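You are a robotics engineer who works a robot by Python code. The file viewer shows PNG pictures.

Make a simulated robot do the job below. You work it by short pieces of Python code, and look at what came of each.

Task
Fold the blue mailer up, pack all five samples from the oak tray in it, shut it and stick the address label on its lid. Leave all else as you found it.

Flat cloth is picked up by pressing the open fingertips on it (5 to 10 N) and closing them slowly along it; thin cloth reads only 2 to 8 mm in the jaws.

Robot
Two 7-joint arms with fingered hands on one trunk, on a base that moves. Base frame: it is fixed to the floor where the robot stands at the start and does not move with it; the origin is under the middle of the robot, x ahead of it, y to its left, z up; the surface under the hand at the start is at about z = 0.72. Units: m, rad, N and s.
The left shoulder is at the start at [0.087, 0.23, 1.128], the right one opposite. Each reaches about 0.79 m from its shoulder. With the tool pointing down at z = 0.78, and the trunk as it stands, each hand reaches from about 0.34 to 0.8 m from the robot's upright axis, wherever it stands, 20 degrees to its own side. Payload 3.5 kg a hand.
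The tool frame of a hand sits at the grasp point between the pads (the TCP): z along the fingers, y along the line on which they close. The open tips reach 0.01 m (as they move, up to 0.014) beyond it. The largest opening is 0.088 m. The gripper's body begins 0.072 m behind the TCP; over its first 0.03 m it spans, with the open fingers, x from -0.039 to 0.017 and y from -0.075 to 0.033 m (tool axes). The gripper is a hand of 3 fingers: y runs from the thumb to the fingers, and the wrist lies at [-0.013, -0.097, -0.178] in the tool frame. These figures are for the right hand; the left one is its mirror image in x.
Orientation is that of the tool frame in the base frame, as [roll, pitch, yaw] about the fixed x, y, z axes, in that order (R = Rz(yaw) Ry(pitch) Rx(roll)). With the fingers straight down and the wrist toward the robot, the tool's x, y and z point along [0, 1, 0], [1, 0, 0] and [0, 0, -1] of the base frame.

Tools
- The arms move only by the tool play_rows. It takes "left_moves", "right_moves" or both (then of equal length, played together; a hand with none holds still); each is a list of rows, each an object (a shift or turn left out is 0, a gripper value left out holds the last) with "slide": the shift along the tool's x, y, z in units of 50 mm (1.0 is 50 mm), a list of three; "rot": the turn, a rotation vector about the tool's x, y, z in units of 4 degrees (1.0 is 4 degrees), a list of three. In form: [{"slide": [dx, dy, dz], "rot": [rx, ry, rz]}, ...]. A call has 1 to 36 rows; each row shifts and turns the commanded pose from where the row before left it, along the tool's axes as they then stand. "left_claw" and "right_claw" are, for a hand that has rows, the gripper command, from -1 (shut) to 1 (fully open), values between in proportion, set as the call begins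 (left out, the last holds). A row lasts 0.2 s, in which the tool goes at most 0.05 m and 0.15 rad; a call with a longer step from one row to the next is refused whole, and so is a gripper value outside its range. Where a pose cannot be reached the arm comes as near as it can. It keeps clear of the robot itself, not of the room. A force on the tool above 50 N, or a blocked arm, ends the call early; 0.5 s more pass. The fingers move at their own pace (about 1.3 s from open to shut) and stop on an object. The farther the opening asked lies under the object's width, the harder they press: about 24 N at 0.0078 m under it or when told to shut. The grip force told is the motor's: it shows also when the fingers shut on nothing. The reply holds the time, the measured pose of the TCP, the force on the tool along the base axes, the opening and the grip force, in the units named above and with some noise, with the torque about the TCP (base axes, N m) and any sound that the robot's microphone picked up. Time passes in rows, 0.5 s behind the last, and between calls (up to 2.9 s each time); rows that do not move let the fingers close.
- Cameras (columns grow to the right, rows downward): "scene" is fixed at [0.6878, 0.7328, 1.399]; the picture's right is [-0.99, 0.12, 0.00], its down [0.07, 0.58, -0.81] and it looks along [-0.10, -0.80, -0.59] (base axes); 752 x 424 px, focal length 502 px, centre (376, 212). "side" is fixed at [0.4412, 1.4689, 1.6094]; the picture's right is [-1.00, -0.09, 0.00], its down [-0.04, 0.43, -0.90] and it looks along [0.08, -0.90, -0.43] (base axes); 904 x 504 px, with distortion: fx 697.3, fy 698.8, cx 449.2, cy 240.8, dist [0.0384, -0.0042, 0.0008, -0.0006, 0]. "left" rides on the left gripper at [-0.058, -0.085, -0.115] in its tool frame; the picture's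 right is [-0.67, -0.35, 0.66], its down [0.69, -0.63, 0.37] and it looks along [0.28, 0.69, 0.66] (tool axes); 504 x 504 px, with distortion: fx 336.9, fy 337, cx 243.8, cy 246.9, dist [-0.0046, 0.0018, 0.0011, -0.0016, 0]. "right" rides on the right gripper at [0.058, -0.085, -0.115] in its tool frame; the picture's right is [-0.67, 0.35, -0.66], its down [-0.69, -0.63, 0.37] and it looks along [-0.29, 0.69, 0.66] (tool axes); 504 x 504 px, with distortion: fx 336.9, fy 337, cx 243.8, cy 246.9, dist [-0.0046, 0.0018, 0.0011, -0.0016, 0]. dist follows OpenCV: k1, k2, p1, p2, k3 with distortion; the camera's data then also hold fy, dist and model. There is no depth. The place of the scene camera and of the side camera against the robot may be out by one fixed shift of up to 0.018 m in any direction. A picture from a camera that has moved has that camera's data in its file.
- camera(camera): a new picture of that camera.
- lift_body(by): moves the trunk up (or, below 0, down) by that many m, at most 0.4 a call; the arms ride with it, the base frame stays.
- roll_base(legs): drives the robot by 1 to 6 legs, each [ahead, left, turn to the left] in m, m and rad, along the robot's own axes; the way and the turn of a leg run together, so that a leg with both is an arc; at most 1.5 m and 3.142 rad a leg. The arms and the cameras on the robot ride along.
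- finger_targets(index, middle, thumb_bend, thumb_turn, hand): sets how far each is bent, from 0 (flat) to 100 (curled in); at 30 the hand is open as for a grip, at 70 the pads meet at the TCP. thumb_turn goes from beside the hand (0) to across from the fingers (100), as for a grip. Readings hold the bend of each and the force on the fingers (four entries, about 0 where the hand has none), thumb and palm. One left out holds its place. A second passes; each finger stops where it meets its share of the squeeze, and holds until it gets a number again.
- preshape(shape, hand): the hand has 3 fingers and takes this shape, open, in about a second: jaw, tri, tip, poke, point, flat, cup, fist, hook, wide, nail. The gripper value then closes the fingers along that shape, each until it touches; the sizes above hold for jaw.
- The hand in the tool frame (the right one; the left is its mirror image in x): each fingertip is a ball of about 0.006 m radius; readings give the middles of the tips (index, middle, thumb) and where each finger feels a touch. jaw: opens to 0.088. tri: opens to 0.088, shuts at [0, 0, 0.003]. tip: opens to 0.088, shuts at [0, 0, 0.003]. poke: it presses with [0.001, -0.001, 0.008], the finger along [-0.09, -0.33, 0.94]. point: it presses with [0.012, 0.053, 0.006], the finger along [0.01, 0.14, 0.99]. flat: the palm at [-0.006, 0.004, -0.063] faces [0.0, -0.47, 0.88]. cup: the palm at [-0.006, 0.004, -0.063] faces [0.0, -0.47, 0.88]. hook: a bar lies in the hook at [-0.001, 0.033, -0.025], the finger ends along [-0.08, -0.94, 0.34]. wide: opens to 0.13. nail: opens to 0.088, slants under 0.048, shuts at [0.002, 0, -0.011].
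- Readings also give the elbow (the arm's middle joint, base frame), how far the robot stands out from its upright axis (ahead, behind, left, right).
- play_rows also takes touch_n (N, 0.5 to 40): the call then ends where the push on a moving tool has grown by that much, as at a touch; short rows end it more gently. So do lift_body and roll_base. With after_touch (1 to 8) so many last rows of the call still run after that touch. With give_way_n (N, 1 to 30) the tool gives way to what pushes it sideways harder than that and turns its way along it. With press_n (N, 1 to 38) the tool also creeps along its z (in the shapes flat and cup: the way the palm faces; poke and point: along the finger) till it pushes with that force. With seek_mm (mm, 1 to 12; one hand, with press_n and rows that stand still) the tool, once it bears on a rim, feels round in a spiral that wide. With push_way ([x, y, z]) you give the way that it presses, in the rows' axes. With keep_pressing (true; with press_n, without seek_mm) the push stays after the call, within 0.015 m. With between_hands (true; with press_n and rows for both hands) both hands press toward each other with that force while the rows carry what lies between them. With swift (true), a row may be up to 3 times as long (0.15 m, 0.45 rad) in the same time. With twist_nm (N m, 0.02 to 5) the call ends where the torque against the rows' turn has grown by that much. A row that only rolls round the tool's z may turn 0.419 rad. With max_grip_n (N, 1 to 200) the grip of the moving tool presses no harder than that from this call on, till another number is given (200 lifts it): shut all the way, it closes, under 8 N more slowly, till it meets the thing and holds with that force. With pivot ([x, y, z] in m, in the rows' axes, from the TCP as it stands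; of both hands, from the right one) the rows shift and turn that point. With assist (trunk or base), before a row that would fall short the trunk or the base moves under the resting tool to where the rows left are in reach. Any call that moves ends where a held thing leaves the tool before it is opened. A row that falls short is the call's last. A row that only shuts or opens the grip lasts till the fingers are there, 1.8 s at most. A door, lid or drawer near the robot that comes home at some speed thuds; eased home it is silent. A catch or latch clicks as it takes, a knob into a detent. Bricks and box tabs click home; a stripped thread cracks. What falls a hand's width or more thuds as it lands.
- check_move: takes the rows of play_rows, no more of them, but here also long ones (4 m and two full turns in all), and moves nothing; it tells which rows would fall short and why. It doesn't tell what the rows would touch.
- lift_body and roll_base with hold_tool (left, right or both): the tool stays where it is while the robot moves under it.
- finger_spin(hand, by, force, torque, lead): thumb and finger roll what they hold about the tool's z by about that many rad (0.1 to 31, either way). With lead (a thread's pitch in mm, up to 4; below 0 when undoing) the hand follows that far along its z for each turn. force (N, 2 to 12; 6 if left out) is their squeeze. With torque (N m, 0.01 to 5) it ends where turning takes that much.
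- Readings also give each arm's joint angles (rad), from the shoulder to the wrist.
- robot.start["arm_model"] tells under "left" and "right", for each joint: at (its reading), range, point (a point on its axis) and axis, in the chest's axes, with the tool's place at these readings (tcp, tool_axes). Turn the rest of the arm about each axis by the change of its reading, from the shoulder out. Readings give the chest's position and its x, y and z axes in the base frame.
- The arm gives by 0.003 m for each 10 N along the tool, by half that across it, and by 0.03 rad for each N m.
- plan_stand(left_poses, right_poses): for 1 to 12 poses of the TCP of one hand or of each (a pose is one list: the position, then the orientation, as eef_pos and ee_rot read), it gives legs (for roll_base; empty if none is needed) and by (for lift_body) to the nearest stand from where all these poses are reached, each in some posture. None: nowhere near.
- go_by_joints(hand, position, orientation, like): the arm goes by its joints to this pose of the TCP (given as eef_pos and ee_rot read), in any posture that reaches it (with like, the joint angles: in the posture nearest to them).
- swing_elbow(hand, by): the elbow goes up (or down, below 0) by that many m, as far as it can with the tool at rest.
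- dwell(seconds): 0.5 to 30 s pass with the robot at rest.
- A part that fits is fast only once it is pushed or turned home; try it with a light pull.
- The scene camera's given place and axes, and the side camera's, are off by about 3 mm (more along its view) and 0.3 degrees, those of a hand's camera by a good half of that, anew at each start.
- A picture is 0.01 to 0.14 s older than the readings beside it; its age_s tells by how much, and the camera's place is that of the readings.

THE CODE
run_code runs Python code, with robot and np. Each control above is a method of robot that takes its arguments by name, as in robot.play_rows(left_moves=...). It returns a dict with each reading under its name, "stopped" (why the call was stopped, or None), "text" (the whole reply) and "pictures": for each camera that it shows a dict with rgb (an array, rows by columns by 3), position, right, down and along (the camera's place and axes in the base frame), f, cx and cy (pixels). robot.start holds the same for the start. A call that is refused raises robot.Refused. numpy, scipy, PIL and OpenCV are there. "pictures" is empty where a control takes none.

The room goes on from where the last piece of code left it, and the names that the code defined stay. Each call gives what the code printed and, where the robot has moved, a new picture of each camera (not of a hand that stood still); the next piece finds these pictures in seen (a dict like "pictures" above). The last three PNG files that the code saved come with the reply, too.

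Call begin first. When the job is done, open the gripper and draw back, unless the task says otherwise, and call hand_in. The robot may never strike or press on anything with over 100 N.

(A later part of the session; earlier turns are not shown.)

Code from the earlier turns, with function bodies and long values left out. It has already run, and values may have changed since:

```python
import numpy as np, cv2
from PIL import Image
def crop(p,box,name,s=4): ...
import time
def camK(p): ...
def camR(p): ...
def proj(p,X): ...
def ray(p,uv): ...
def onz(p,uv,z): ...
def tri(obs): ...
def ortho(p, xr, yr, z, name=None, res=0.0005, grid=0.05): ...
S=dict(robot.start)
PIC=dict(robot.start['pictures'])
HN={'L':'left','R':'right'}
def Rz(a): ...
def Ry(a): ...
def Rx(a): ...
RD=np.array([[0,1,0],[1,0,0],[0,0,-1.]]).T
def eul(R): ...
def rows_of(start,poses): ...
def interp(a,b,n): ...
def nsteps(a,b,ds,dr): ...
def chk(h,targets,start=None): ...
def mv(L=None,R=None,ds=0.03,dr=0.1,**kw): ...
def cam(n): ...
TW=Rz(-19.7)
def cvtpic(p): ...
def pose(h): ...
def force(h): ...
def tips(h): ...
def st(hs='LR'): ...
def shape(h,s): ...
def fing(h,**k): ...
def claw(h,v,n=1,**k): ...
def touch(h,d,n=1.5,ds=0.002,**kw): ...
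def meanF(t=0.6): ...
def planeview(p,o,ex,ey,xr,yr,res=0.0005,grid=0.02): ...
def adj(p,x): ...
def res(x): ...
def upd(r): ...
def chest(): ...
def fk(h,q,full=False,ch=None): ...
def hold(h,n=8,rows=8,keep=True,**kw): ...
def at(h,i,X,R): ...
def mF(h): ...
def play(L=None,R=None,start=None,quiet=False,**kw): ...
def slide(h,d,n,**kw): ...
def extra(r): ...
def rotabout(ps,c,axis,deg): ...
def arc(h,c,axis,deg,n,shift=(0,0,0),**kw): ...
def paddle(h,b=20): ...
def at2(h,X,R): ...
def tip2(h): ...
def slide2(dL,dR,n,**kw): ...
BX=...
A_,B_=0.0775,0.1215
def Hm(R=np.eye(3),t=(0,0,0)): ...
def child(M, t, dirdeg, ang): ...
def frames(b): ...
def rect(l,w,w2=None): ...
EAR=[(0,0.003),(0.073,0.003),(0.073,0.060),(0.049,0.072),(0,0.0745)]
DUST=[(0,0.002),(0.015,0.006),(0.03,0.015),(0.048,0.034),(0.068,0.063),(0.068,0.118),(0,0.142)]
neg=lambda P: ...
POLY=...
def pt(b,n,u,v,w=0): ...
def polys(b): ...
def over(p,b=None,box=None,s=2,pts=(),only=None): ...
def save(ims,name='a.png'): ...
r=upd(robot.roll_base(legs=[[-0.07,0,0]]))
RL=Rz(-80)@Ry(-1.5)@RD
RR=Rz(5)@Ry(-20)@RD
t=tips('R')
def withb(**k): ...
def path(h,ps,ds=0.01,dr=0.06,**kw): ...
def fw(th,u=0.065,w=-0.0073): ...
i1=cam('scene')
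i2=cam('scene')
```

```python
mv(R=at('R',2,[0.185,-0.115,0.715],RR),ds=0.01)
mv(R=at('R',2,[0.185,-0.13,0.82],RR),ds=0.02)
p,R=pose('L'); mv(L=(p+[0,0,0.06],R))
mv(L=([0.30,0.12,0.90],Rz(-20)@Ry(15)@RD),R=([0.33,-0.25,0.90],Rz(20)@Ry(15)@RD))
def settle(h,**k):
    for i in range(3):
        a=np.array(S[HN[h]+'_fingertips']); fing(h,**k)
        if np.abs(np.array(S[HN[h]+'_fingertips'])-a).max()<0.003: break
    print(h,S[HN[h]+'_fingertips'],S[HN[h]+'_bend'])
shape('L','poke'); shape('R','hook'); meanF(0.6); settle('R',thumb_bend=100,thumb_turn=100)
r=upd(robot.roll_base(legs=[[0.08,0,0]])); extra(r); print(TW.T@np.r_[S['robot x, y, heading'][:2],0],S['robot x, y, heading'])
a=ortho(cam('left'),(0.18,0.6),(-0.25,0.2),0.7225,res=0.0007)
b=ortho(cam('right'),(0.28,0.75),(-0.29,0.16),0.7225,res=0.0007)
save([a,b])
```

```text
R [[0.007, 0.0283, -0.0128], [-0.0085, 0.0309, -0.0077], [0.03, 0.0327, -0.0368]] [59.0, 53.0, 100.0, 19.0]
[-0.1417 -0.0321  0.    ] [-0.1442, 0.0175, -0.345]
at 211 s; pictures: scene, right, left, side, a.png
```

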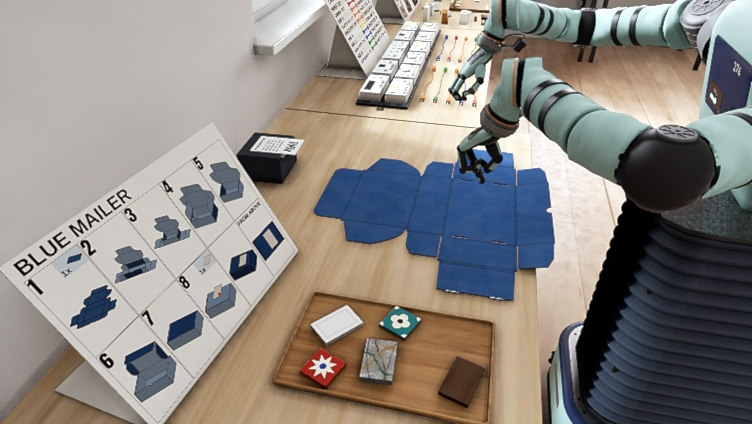

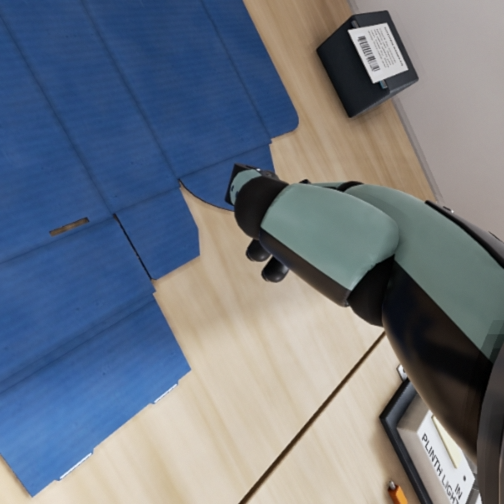

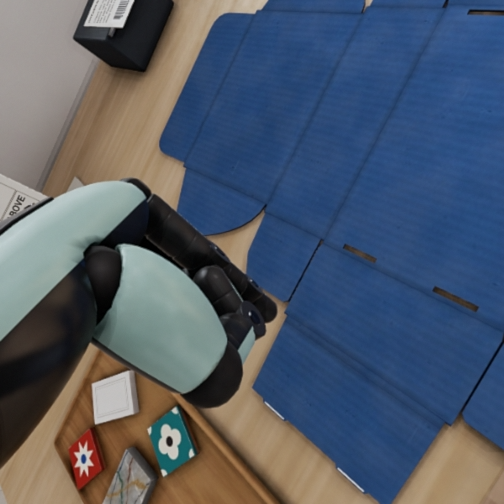

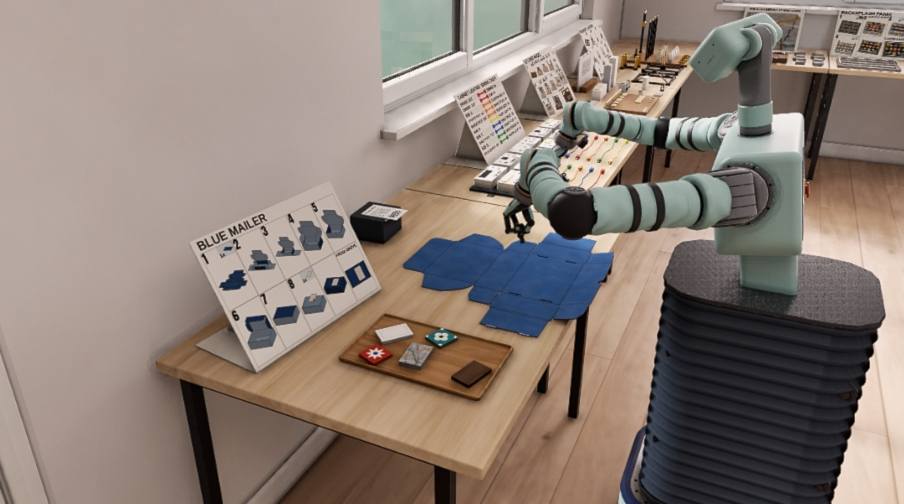

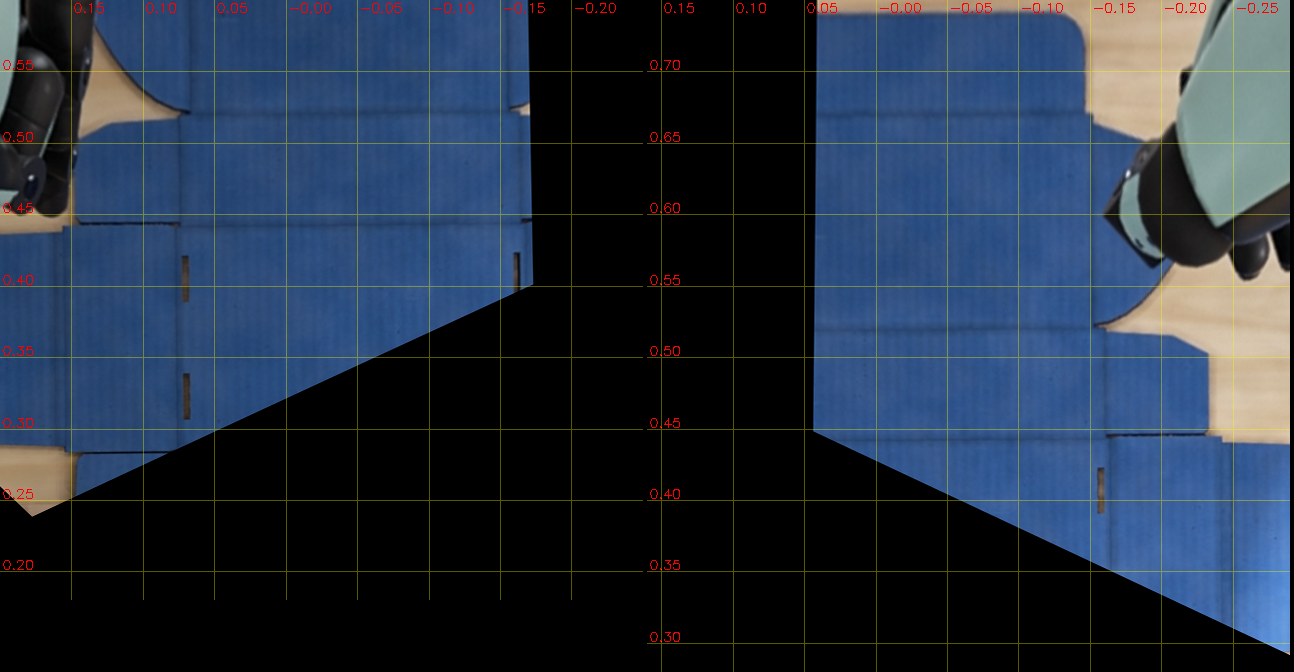

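```python
shape('R','jaw'); shape('R','poke'); meanF(0.6); settle('R',index=58,middle=54)
def masks(p):
    im=p['rgb'].astype(np.float32); r,g,b=im[...,0],im[...,1],im[...,2]
    blue=np.clip(((b-r)/(b+r+20)-0.0)/0.22,0,1)*((b>g*1.08)&(b>30))
    wood=((r>b+8)&(r>60))|((r>170)&(g>170)&(r>=b-3))
    valid=(blue>0.5)|wood
    valid=cv2.morphologyEx(valid.astype(np.uint8),cv2.MORPH_CLOSE,np.ones((3,3),np.uint8))>0
    return blue,valid
def render(p,b,shape_,roi=None):
    m=np.zeros(shape_,np.uint8); x0,y0=(roi[0],roi[1]) if roi else (0,0)
    PP=polys(b); names=list(PP); cnt=[]; allp=[]
    for n in names:
        P=PP[n]; Q=np.vstack([P[i]+(P[(i+1)%len(P)]-P[i])*np.array([[0],[.25],[.5],[.75]]) for i in range(len(P))]); allp.append(Q); cnt.append(len(Q))
    X=np.vstack(allp); Xc=(X-p['position'])@camR(p).T; Xc[:,2]=np.maximum(Xc[:,2],0.004)
    if p['rgb'].shape[0]==p['rgb'].shape[1]: uv=Xc[:,:2]/Xc[:,2:]*p['f']+[p['cx'],p['cy']]
    else: uv=proj(p,X)
    uv=np.clip(uv-[x0,y0],-8000,8000)*2+0.5; i=0
    m=np.zeros((shape_[0]*2,shape_[1]*2),np.uint8)
    for c in cnt:
        cv2.fillPoly(m,[np.round(uv[i:i+c]*16).astype(np.int32)],255,cv2.LINE_8,4); i+=c
    return cv2.resize(m,(shape_[1],shape_[0]),interpolation=cv2.INTER_AREA).astype(np.float32)/255
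def fit(pics,keys,b0=None,iters=4,verbose=True,step0=1.0):
    b=dict(b0 or BX); D=[]
    for p in pics:
        bl,va=masks(p); m0=render(p,b,bl.shape); k=25 if bl.shape[0]!=bl.shape[1] else 61
        near=cv2.dilate((m0>0.5).astype(np.uint8),np.ones((k,k),np.uint8))>0
        ys,xs=np.where(near)
        if len(xs)==0: continue
        roi=(xs.min(),ys.min(),xs.max()+1,ys.max()+1); sl=np.s_[roi[1]:roi[3],roi[0]:roi[2]]
        D.append((p,bl[sl],(va&near)[sl].astype(np.float32),roi,1.0 if bl.shape[0]!=bl.shape[1] else 0.5))
    def cost(b): return sum(w*(np.abs(render(p,b,bl.shape,roi)-bl)*va).sum() for p,bl,va,roi,w in D)
    c=cost(b); c0=c; sc=step0
    for it in range(iters):
        for rep in range(3):
            ch=False
            for k in keys:
                s=sc*{'x':0.003,'y':0.003,'z':0.003,'yaw':1,'pitch':1,'roll':1}.get(k,4)
                for sg in (1,-1):
                    moved=False
                    for _ in range(12):
                        b2=dict(b); b2[k]=b[k]+sg*s; c2=cost(b2)
                        if c2<c-1e-3: b,c=b2,c2; moved=ch=True
                        else: break
                    if moved: break
            if not ch: break
        sc/=2
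    if verbose: print('fit',round(c0),'->',round(c),{k:round(b[k],4 if k in 'xyz' else 1) for k in keys})
    return b
BX.update(F=19)
t0=time.time()
b1=fit([cam('scene'),cam('side')],['x','y','yaw','F'])
b2=fit([cam('left'),cam('right')],['x','y','yaw','F']); print(time.time()-t0)
```

```text
R [[0.0052, 0.02, 0.0025], [-0.0088, 0.0243, 0.0031], [0.0053, -0.0031, -0.0344]] [57.0, 54.0, 100.0, 100.0]
fit 1585 -> 934 {'x': 0.3658, 'y': -0.0483, 'yaw': 0.2, 'F': 17.0}
fit 2698 -> 1491 {'x': 0.3658, 'y': -0.043, 'yaw': 0.5, 'F': 8.5}
4.714723587036133
at 218 s; pictures: scene, right, side
```

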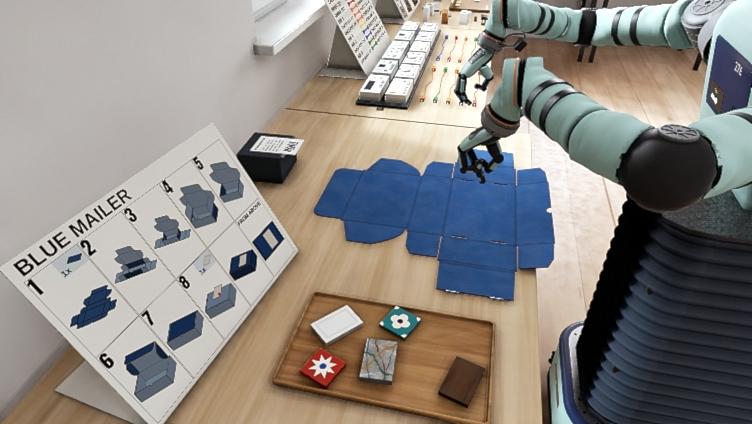

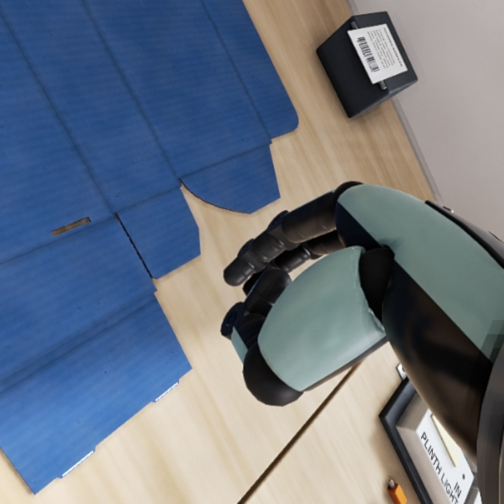

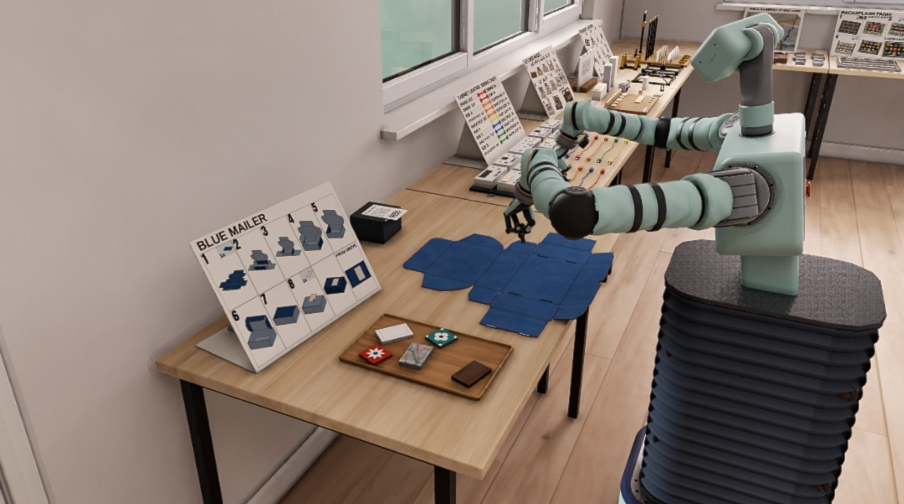

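```python
BX.update(x=0.3655,y=-0.0435,yaw=0.5,F=18)
def hookshape(h):
    shape(h,'nail'); claw(h,-0.1,7); settle(h,thumb_bend=100)
hookshape('R')
RLp=Rz(-30)@Ry(10)@RD
print(chk('L',[at('L',0,[0.226,-0.015,0.80],RLp),at('L',0,[0.224,-0.015,0.72],RLp)]))
RRh=Rz(10)@RD
print(chk('R',[at('R',0,[0.68,-0.20,0.85],RRh),at('R',0,[0.68,-0.20,0.75],RRh),at('R',0,[0.62,-0.20,0.75],RRh)]))
```

```text
R [[0.0004, 0.0262, -0.0102], [-0.0076, -0.0031, -0.0396], [0.008, 0.0316, -0.0289]] [59.0, 93.0, 100.0, 94.0]
every row is in reach
left fingertips at the last pose, as now bent (base frame): [[0.205, -0.09, 0.721], [0.216, -0.087, 0.763], [0.206, -0.095, 0.757]]
right hand would fall short: row 1, 2, 3 (row 1: the arm is stretched; short by 0.033 m and 0.035 rad; another posture of the arm reaches the last pose; with assist the robot looks for a place from which the rows are in reach)
right fingertips at the last pose, as now bent (base frame): [[0.516, -0.396, 0.751], [0.486, -0.4, 0.779], [0.522, -0.39, 0.769]]
at 224 s; pictures: scene, right, side
```

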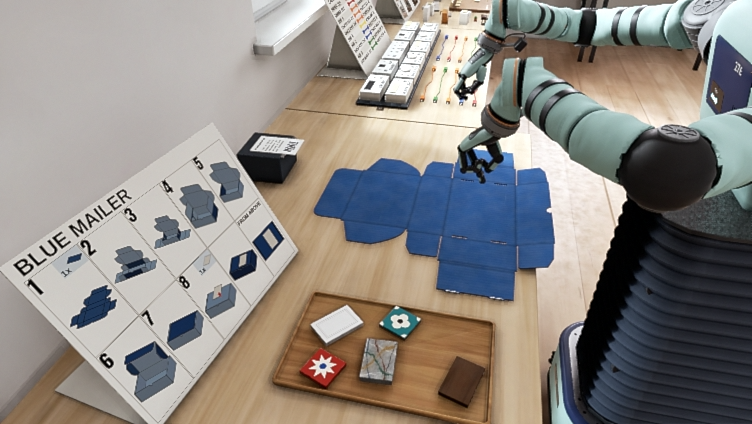

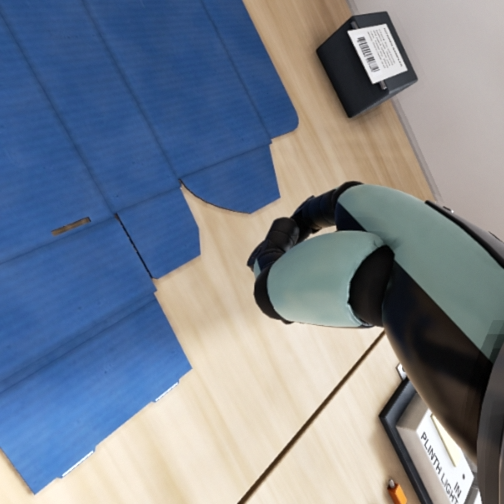

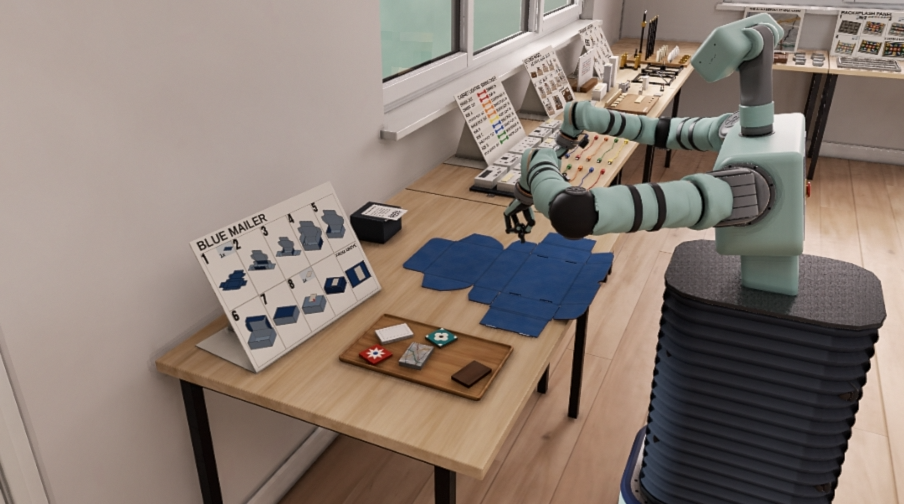

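```python
def thumbshape(h):
    shape(h,'nail'); claw(h,-0.1,7); settle(h,index=0,middle=0)
thumbshape('R')
def roll(a=0,l=0,t=0,**k):
    r=upd(robot.roll_base(legs=[[a,l,t]],**k)); extra(r); print('robot',(TW.T@np.r_[S['robot x, y, heading'][:2],0])[:2],round(np.degrees(S['robot x, y, heading'][2])+19.7,1))
roll(0.06)
for yw,pi in ((-30,10),(-60,0),(-70,10)):
    RLp=Rz(yw)@Ry(pi)@RD
    print(yw,pi,chk('L',[at('L',0,[0.226,-0.015,0.80],RLp),at('L',0,[0.224,-0.015,0.72],RLp)]).split('\n')[0])
for yw,pi in ((45,-15),(60,-15),(75,-15)):
    RRh=Rz(yw)@Ry(pi)@RD
    print(yw,pi,chk('R',[at('R',2,[0.59,-0.25,0.85],RRh),at('R',2,[0.59,-0.25,0.745],RRh),at('R',2,[0.605,-0.20,0.745],RRh),at('R',2,[0.55,-0.20,0.85],RRh)]).split('\n')[0])
```

```text
R [[0.0097, 0.0811, -0.0208], [-0.0088, 0.085, -0.0127], [-0.0002, -0.0259, -0.0117]] [0.0, 4.0, 38.0, 100.0]
robot [-0.085  -0.0304] -0.4
-30 10 every row is in reach
-60 0 every row is in reach
-70 10 every row is in reach
45 -15 every row is in reach
60 -15 every row is in reach
75 -15 right hand would fall short: row 2, 3 (row 2: the arm is stretched; short by 0.058 m and 0.0 rad; another posture of the arm reaches the last pose; with assist the robot looks for a place from which the rows are in reach)
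at 232 s; pictures: scene, right, left, side
```

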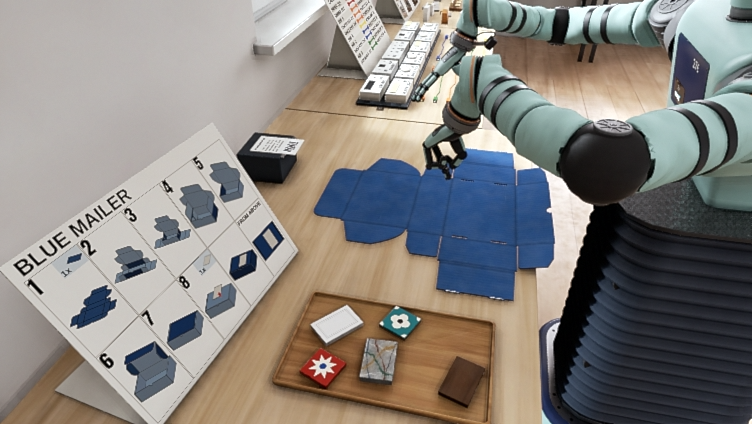

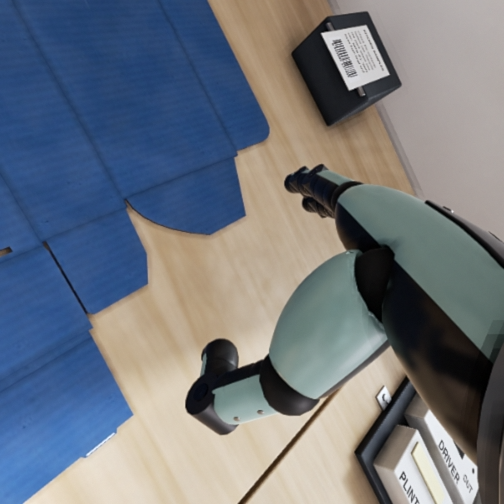

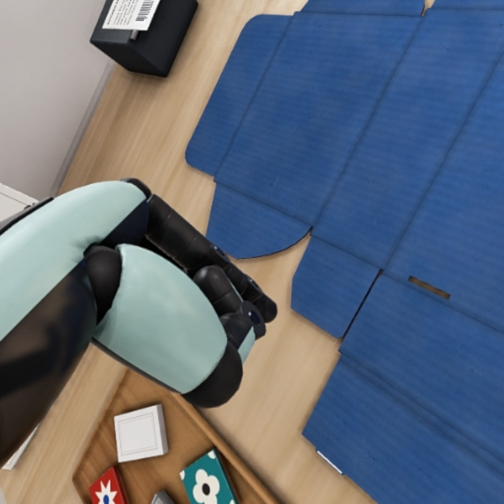

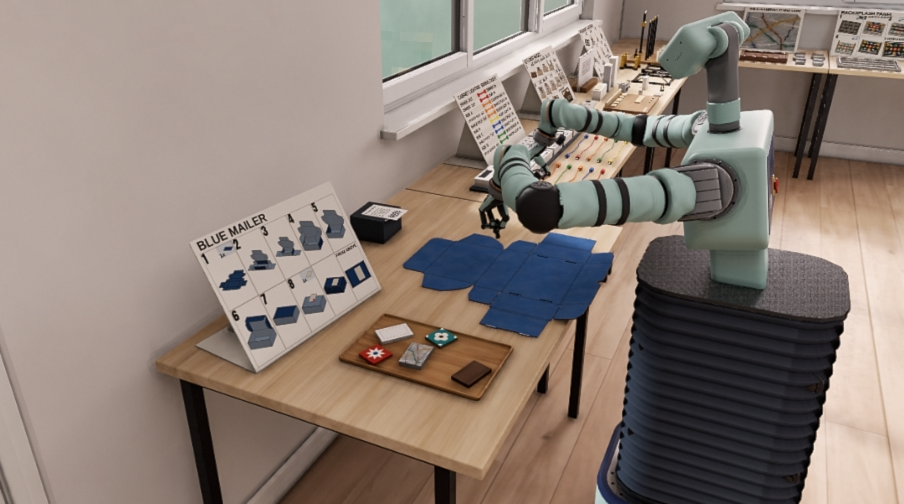

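```python
RLp=Rz(-50)@Ry(10)@RD
mv(L=at('L',0,[0.228,-0.01,0.80],RLp),R=([0.50,-0.32,0.92],Rz(40)@RD))
mv(L=at('L',0,[0.228,-0.01,0.755],RLp))
mv(L=at('L',0,[0.224,-0.01,0.729],RLp),ds=0.003,touch_n=8)
meanF(0.8); print(tips('L')[0],mF('L'),S['left_elbow'])
def tilt(th,b=None):
    b=dict(b or BX); b['pitch']=-th; b['z']=0.7212+A_*np.sin(np.radians(th)); return b
save([over(cam('side'),tilt(8,withb(F=8)),(370,190,640,350),4)])
```

```text
[ 0.2251 -0.011   0.7318] [ 0.6205 -0.3089  3.36  ] [0.3412, 0.2278, 0.9613]
at 239 s; pictures: scene, right, left, side, a.png
```

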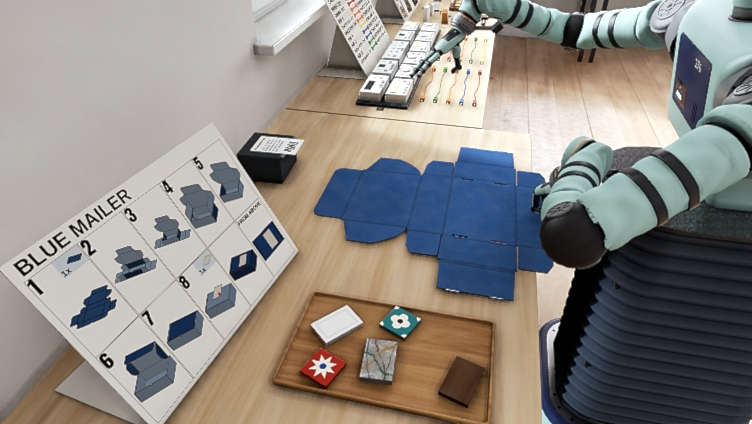

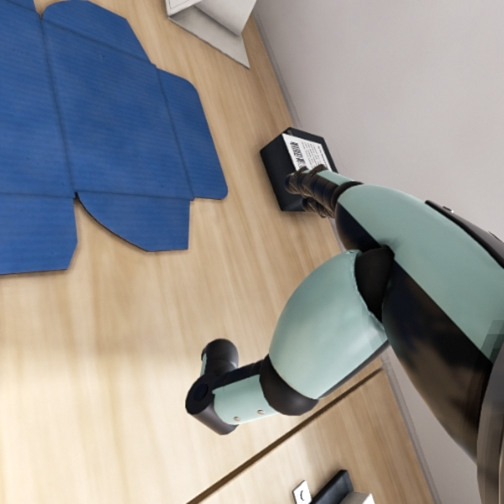

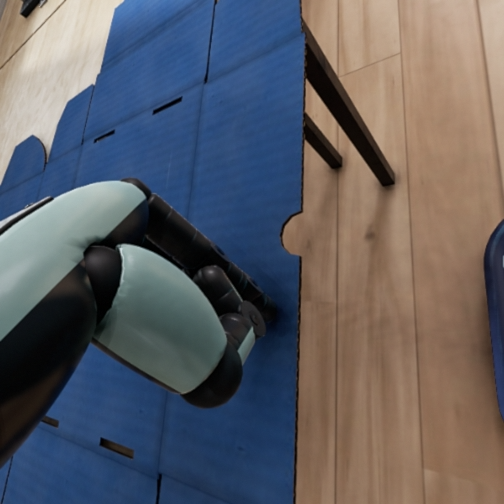

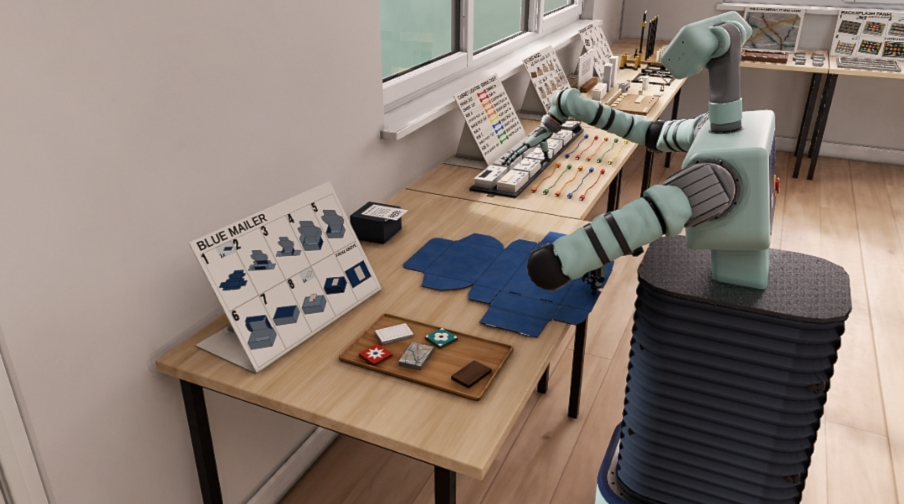

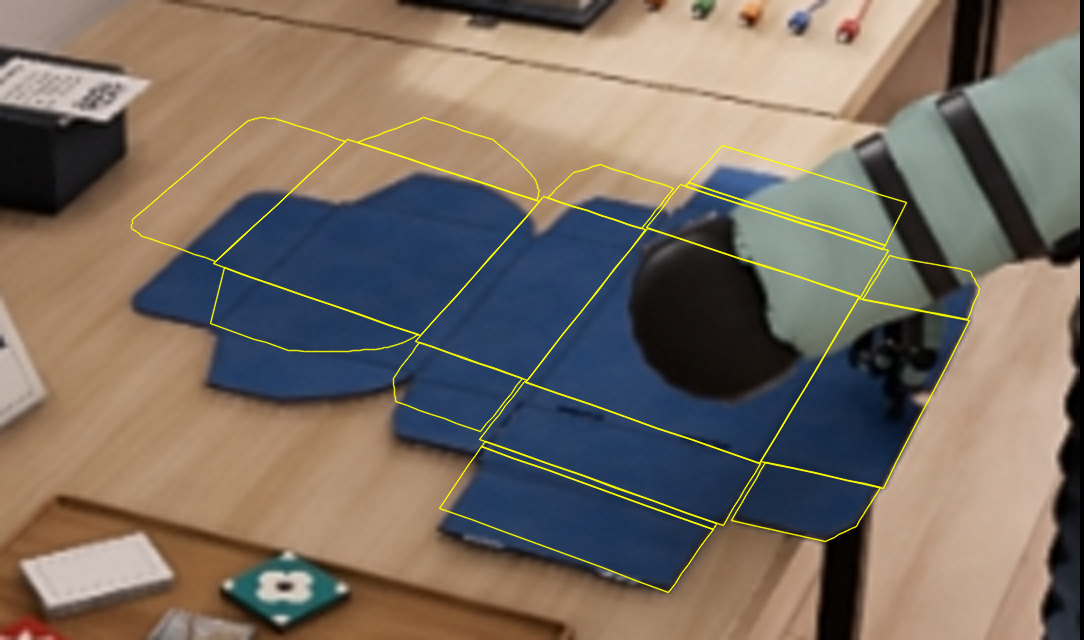

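```python
for i in range(4):
    slide('L',[0,0,-0.004],4,touch_n=8)
    meanF(0.6); print(tips('L')[0],mF('L'))
    if mF('L')[2]>13: break
save([over(cam('side'),None,(370,190,640,350),4)])
```

```text
[ 0.2251 -0.0094  0.7258] [-0.5902 -0.4875  7.14  ]
[ 0.2246 -0.0097  0.7241] [-1.2788 -0.819   8.62  ]
[ 0.2196 -0.0045  0.7251] [-0.2279 -1.8554  6.66  ]
[ 0.22   -0.007   0.7206] [-0.4821  0.6346  6.72  ]
at 247 s; pictures: scene, left, side, a.png
```

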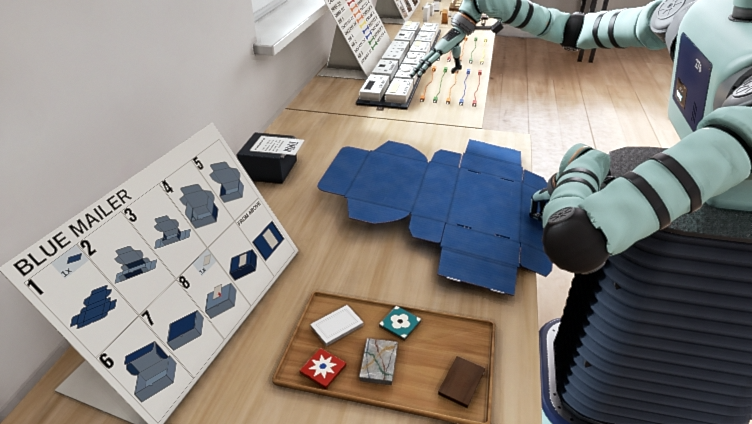

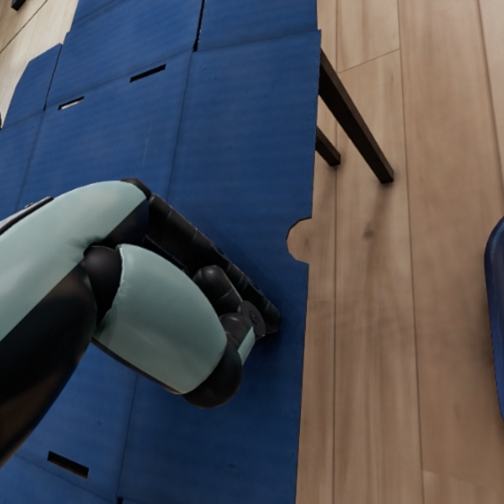

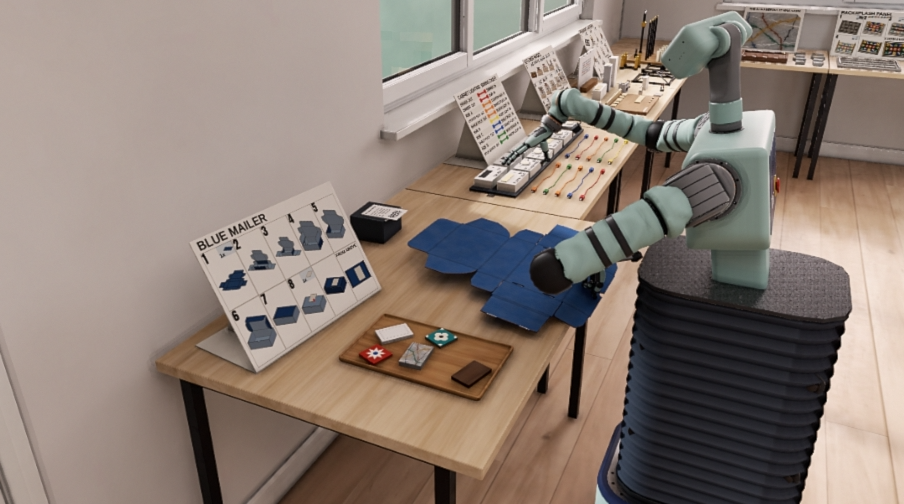

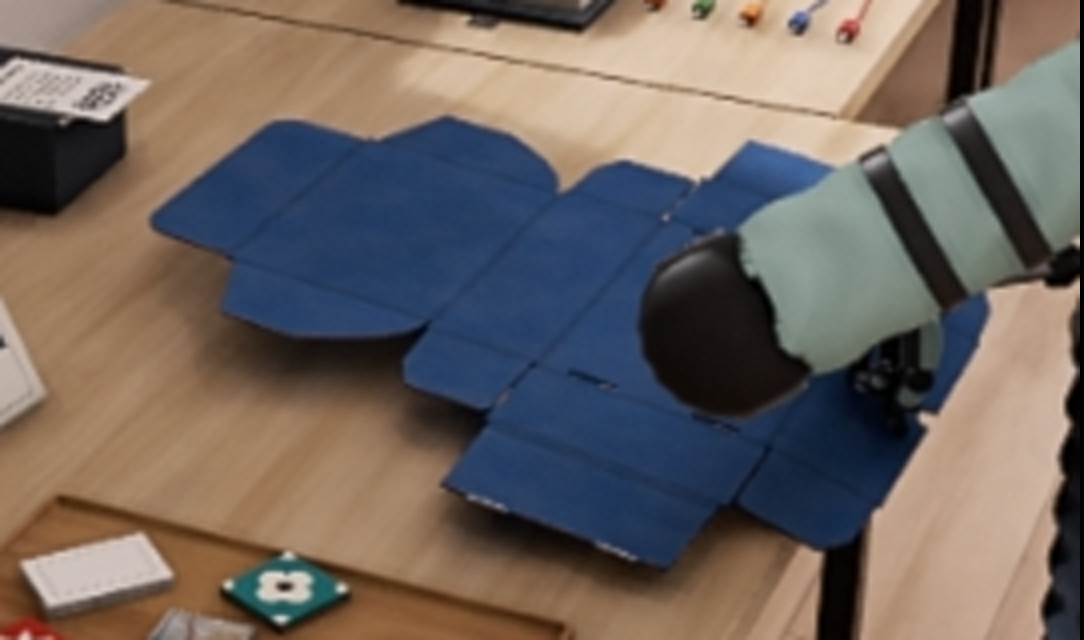

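```python
b=withb(x=0.36,z=0.748,pitch=-13,F=-2,B=-4,lid=-2,L=-2,R=-2)
b=fit([cam('scene'),cam('side'),cam('right')],['z','pitch','x','y','yaw','B','lid','F','L','R','roll'],b)
print(pt(b,'dR',0.068,0.063),pt(b,'dR',0.068,0.118),pt(b,'eBR',0.073,0.06),pt(b,'R2',0.075,0.07))
save([over(PIC['scene'],b,(300,120,570,310),2.4),over(PIC['right'],b,s=1)])
bt=b
```

```text
fit 7694 -> 1193 {'z': 0.7322, 'pitch': -11.9, 'x': 0.3577, 'y': -0.0435, 'yaw': -2.0, 'B': -4, 'lid': -2, 'F': 15.0, 'L': 6.0, 'R': 2.5, 'roll': 0}
[ 0.5662 -0.2289  0.7652] [ 0.6209 -0.2308  0.7708] [ 0.4863 -0.2396  0.7564] [ 0.415  -0.327   0.7535]
at 247 s; pictures: a.png
```

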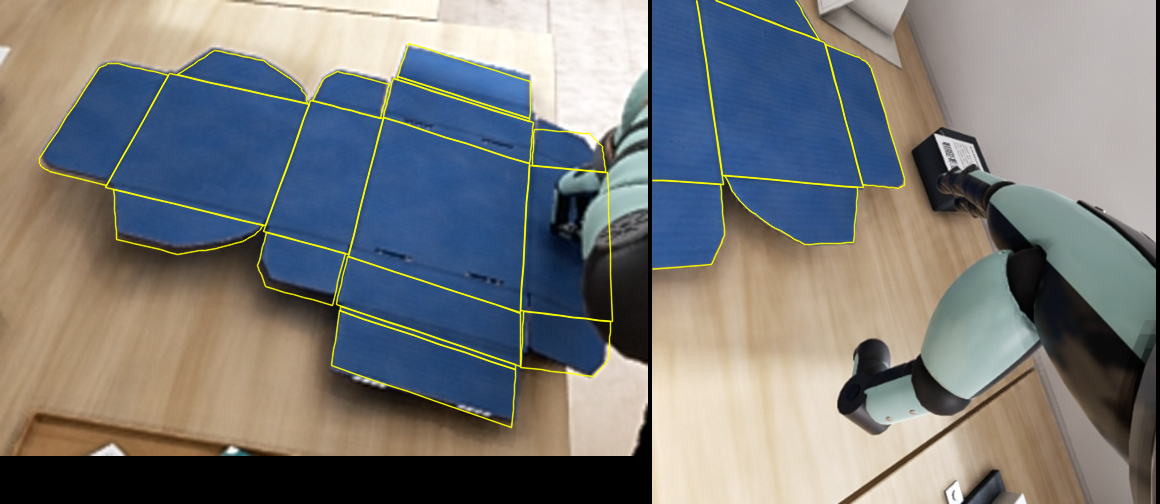

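```python
def fit(pics,keys,b0=None,sig=(6,3,1.5),verbose=True,prior=1.0):
    b=dict(b0 or BX); D=[]
    stp=np.array([{'x':0.001,'y':0.001,'z':0.001,'yaw':0.4,'pitch':0.4,'roll':0.4}.get(k,1.2) for k in keys])
    x0=np.array([b[k] for k in keys],float)
    for p in pics:
        bl,va=masks(p); m0=render(p,b,bl.shape); hand=bl.shape[0]==bl.shape[1]; k=81 if hand else 31
        near=cv2.dilate((m0>0.5).astype(np.uint8),np.ones((k,k),np.uint8))>0
        ys,xs=np.where(near)
        if len(xs)==0: continue
        roi=(xs.min(),ys.min(),xs.max()+1,ys.max()+1); sl=np.s_[roi[1]:roi[3],roi[0]:roi[2]]
        D.append((p,bl[sl],(va&near)[sl].astype(np.float32),roi,0.6 if hand else 1.0,hand))
    def mk(x): bb=dict(b); bb.update(zip(keys,map(float,x))); return bb
    def rs(x,s):
        bb=mk(x); o=[]
        for p,bl,va,roi,w,hand in D:
            d=cv2.GaussianBlur((render(p,bb,bl.shape,roi)-bl)*va,(0,0),s*(1.6 if hand else 1)); q=max(1,int(s))
            o.append(w*d[::q,::q].ravel()*q)
        return np.r_[np.concatenate(o),prior*0.05*(x-x0)/stp]
    x=x0.copy()
    for s in sig:
        r=rs(x,s); lam=1e-3
        for it in range(6):
            J=np.stack([(rs(x+np.eye(len(x))[i]*stp[i],s)-r) for i in range(len(x))],1)
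            H=J.T@J; g=J.T@r; ok=False
            for _ in range(6):
                dx=-np.linalg.solve(H+lam*np.diag(np.diag(H))+1e-6*np.eye(len(x)),g); r2=rs(x+dx*stp,s)
                if r2@r2<r@r: x=x+dx*stp; r=r2; ok=True; lam/=3; break
                lam*=6
            if not ok or np.abs(dx).max()<0.2: break
    b=mk(x)
    if verbose: print('fit',round(float(r@r)),{k:round(b[k],4 if k in 'xyz' else 1) for k in keys})
    return b
t0=time.time()
b=fit([PIC['scene'],PIC['side'],PIC['right']],['z','pitch','x','y','yaw','B','lid','F','L','R'],withb(x=0.36,z=0.745,pitch=-13,F=-2,B=-4,lid=-2,L=-2,R=-2)); print(time.time()-t0)
print(pt(b,'dR',0.068,0.063),pt(b,'dR',0.068,0.118),pt(b,'eBR',0.073,0.06),pt(b,'R2',0.075,0.07))
save([over(PIC['scene'],b,(300,120,570,310),2.4),over(PIC['right'],b,s=1)])
bt=b
```

```text
fit 185 {'z': 0.7423, 'pitch': -6.9, 'x': 0.3563, 'y': -0.0449, 'yaw': -1.9, 'B': -1.4, 'lid': 0.5, 'F': -10.4, 'L': 2.6, 'R': -1.3}
1.3288547992706299
[ 0.5667 -0.2298  0.7656] [ 0.6213 -0.2315  0.7714] [ 0.4867 -0.2407  0.7573] [ 0.4171 -0.3284  0.7471]
at 247 s; pictures: a.png
```

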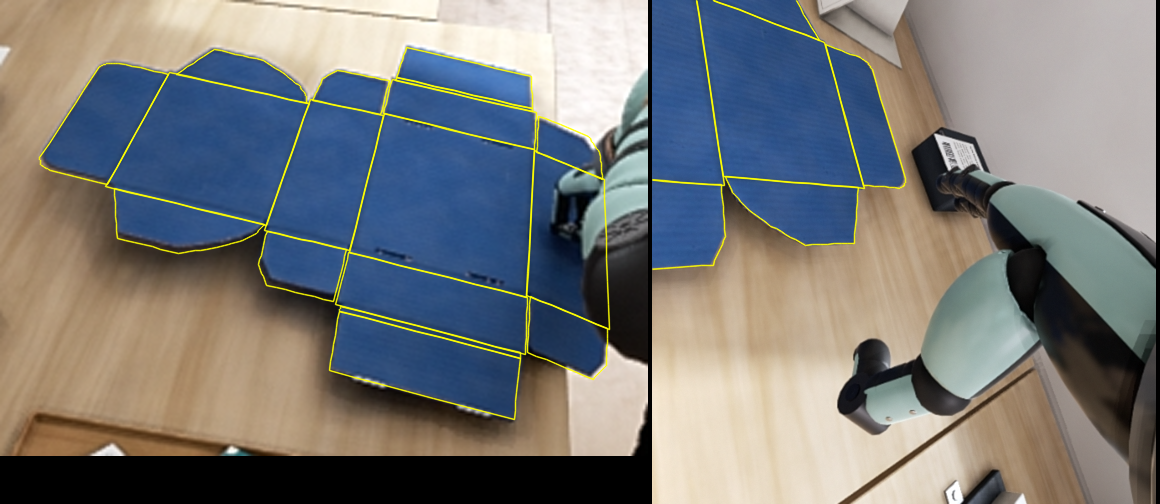

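```python
RRh=Rz(60)@Ry(-20)@RD
print(chk('R',[at('R',2,[0.583,-0.26,0.85],RRh),at('R',2,[0.583,-0.255,0.753],RRh),at('R',2,[0.598,-0.220,0.755],RRh)]).split('\n')[0])
mv(R=at('R',2,[0.583,-0.26,0.85],RRh))
mv(R=at('R',2,[0.583,-0.255,0.753],RRh),ds=0.015,touch_n=4)
mv(R=at('R',2,[0.598,-0.220,0.755],RRh),ds=0.005,touch_n=4)
st('R'); print(tips('R'))
save([over(cam('right'),bt,s=1.4)])
```

```text
every row is in reach
R [ 0.6138 -0.1962  0.7521] z [ 0.18  0.29 -0.94] y [0.47 0.81 0.34] F [-0.7 -1.  -0.9] w 0.093 fingers ff [0.0, 0.0, 0.0, 0.0, 0.4, 0.0] q [ 1.09  0.4  -0.18  0.56  1.8  -1.21 -1.03]
[[ 0.6401 -0.1314  0.7991]
 [ 0.6607 -0.133   0.7978]
 [ 0.5996 -0.2207  0.7543]]
at 255 s; pictures: scene, right, side, a.png
```

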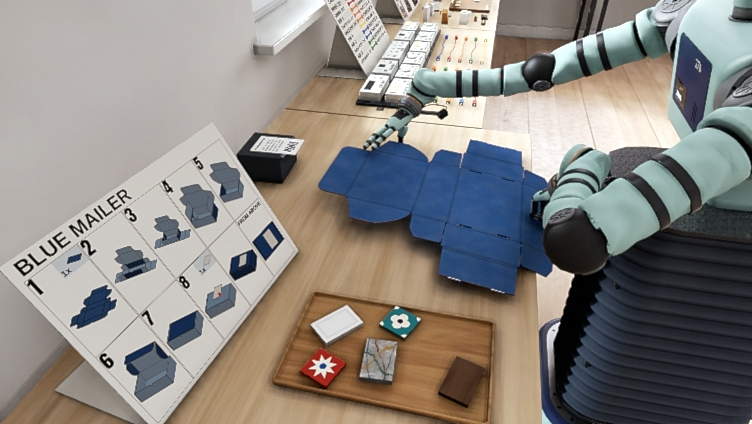

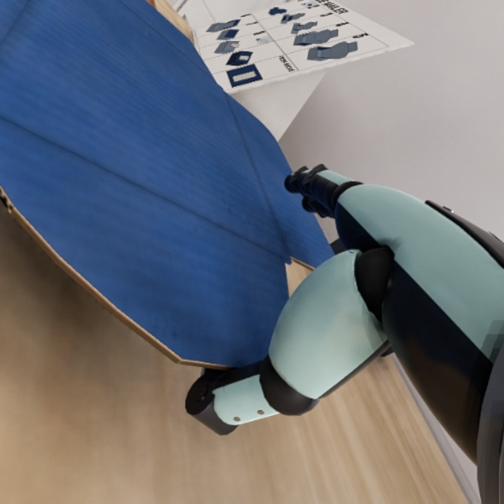

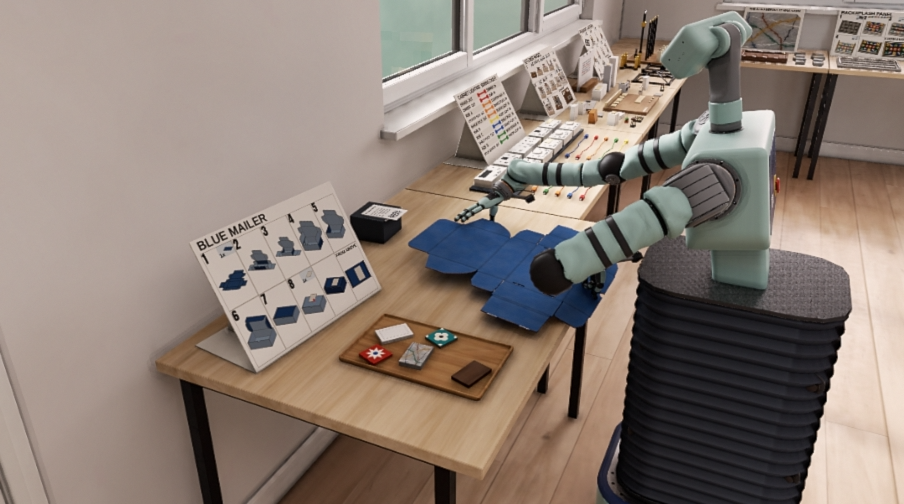

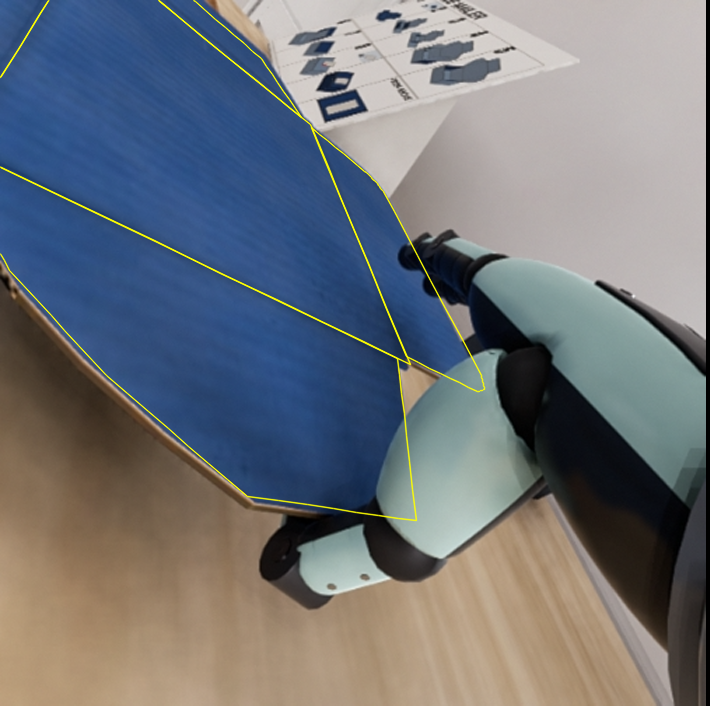

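```python
slide('L',[0,0,0.015],10); slide('L',[0,0,0.03],8)
mv(L=([0.25,0.02,0.84],Rz(-60)@RD))
shape('L','jaw'); meanF(0.5); print(mF('R'),S['right_finger forces'])
RL=Rz(-75)@Ry(-1.5)@RD
mv(L=([0.375,0.0,0.80],RL))
mv(L=([0.375,0.0,0.755],RL),ds=0.01)
mv(L=([0.375,0.0,0.733],RL),ds=0.004,touch_n=8)
hold('L',15); st('L'); meanF(0.6); print(mF('R'),S['right_finger forces'],tips('R')[2])
b=fit([cam('scene'),cam('side'),cam('right')],['x','y','yaw','B','lid','F','dR'],withb(x=0.357,yaw=-2,F=12,B=10,dR=5))
save([over(PIC['scene'],b,(300,120,570,310),2.4),over(PIC['right'],b,s=1)])
```

```text
[-0.0833 -0.0936 -0.69  ] [0.0, 0.0, 0.0, 0.1, 0.5, 0.0]
L [ 0.3755 -0.0018  0.7301] z [ 0.01 -0.03 -1.  ] y [ 0.26 -0.96  0.03] F [-0.5  5.5 15.4] w 0.0776 jaw ff [0.0, 8.2, 0.0, 0.0, 7.2, 0.0] q [ 1.12  0.8  -1.3   1.79  1.37 -0.78  0.12]
[ 0.4484 -0.5405 -1.    ] [0.0, 0.0, 0.1, 0.0, 1.4, 0.1] [ 0.5984 -0.2206  0.7518]
fit 452 {'x': 0.3594, 'y': -0.0487, 'yaw': -1.2, 'B': 7.9, 'lid': 4.3, 'F': 2.9, 'dR': 10.7}
at 270 s; pictures: scene, left, side, a.png
```

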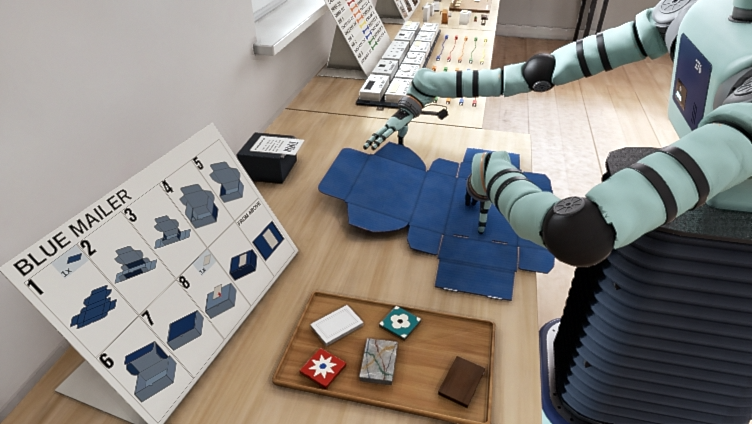

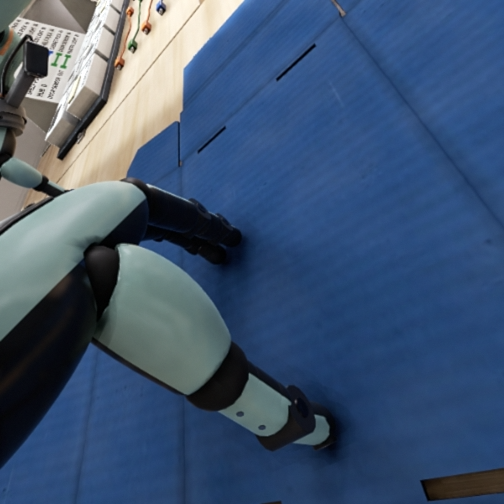

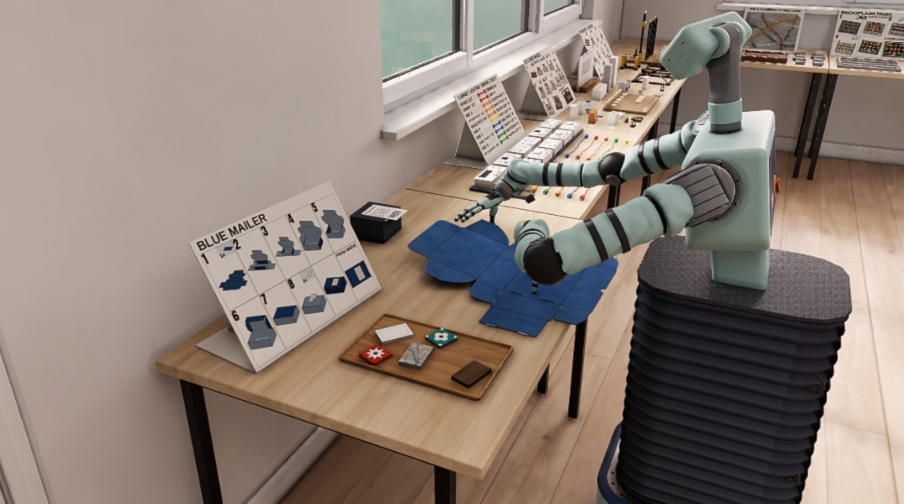

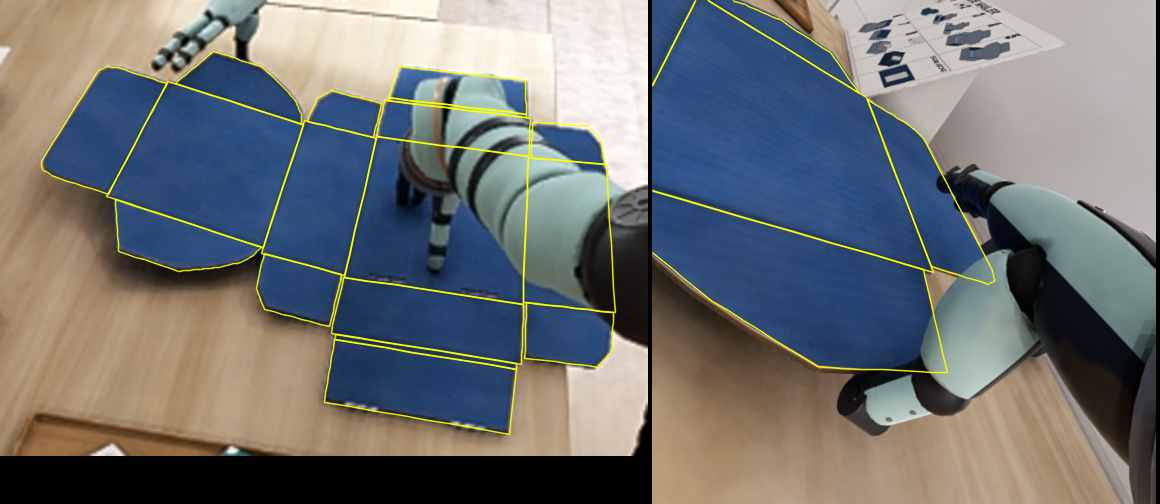

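```python
BX.update(x=0.3594,y=-0.047,yaw=-1.2,F=3)
def axisof(b,n): f=frames(b)[n]; return f[:3,3],-f[:3,1]   # positive turn about this axis folds the panel
c,ax=axisof(BX,'B'); print(c,ax)
arc('R',c,ax,20,10,shift=(0,0.003,0),touch_n=6)
meanF(0.6); print(mF('R'),S['right_finger forces'],tips('R')[2])
b=fit([cam('scene'),cam('side'),cam('right')],['x','y','yaw','B','lid','dR'],withb(B=24,lid=7,dR=14))
save([over(PIC['scene'],b,(300,80,570,310),2.2),over(PIC['right'],b,s=1)])
```

```text
[ 0.4369 -0.0486  0.7212] [-0.0209 -0.9998 -0.    ]
[ 0.1928 -0.5683 -2.38  ] [0.1, 0.1, 0.0, 0.0, 2.1, 0.1] [ 0.5769 -0.2166  0.8084]
fit 374 {'x': 0.3592, 'y': -0.049, 'yaw': -1.1, 'B': 22.6, 'lid': 8.3, 'dR': 21.5}
at 276 s; pictures: scene, right, side, a.png
```

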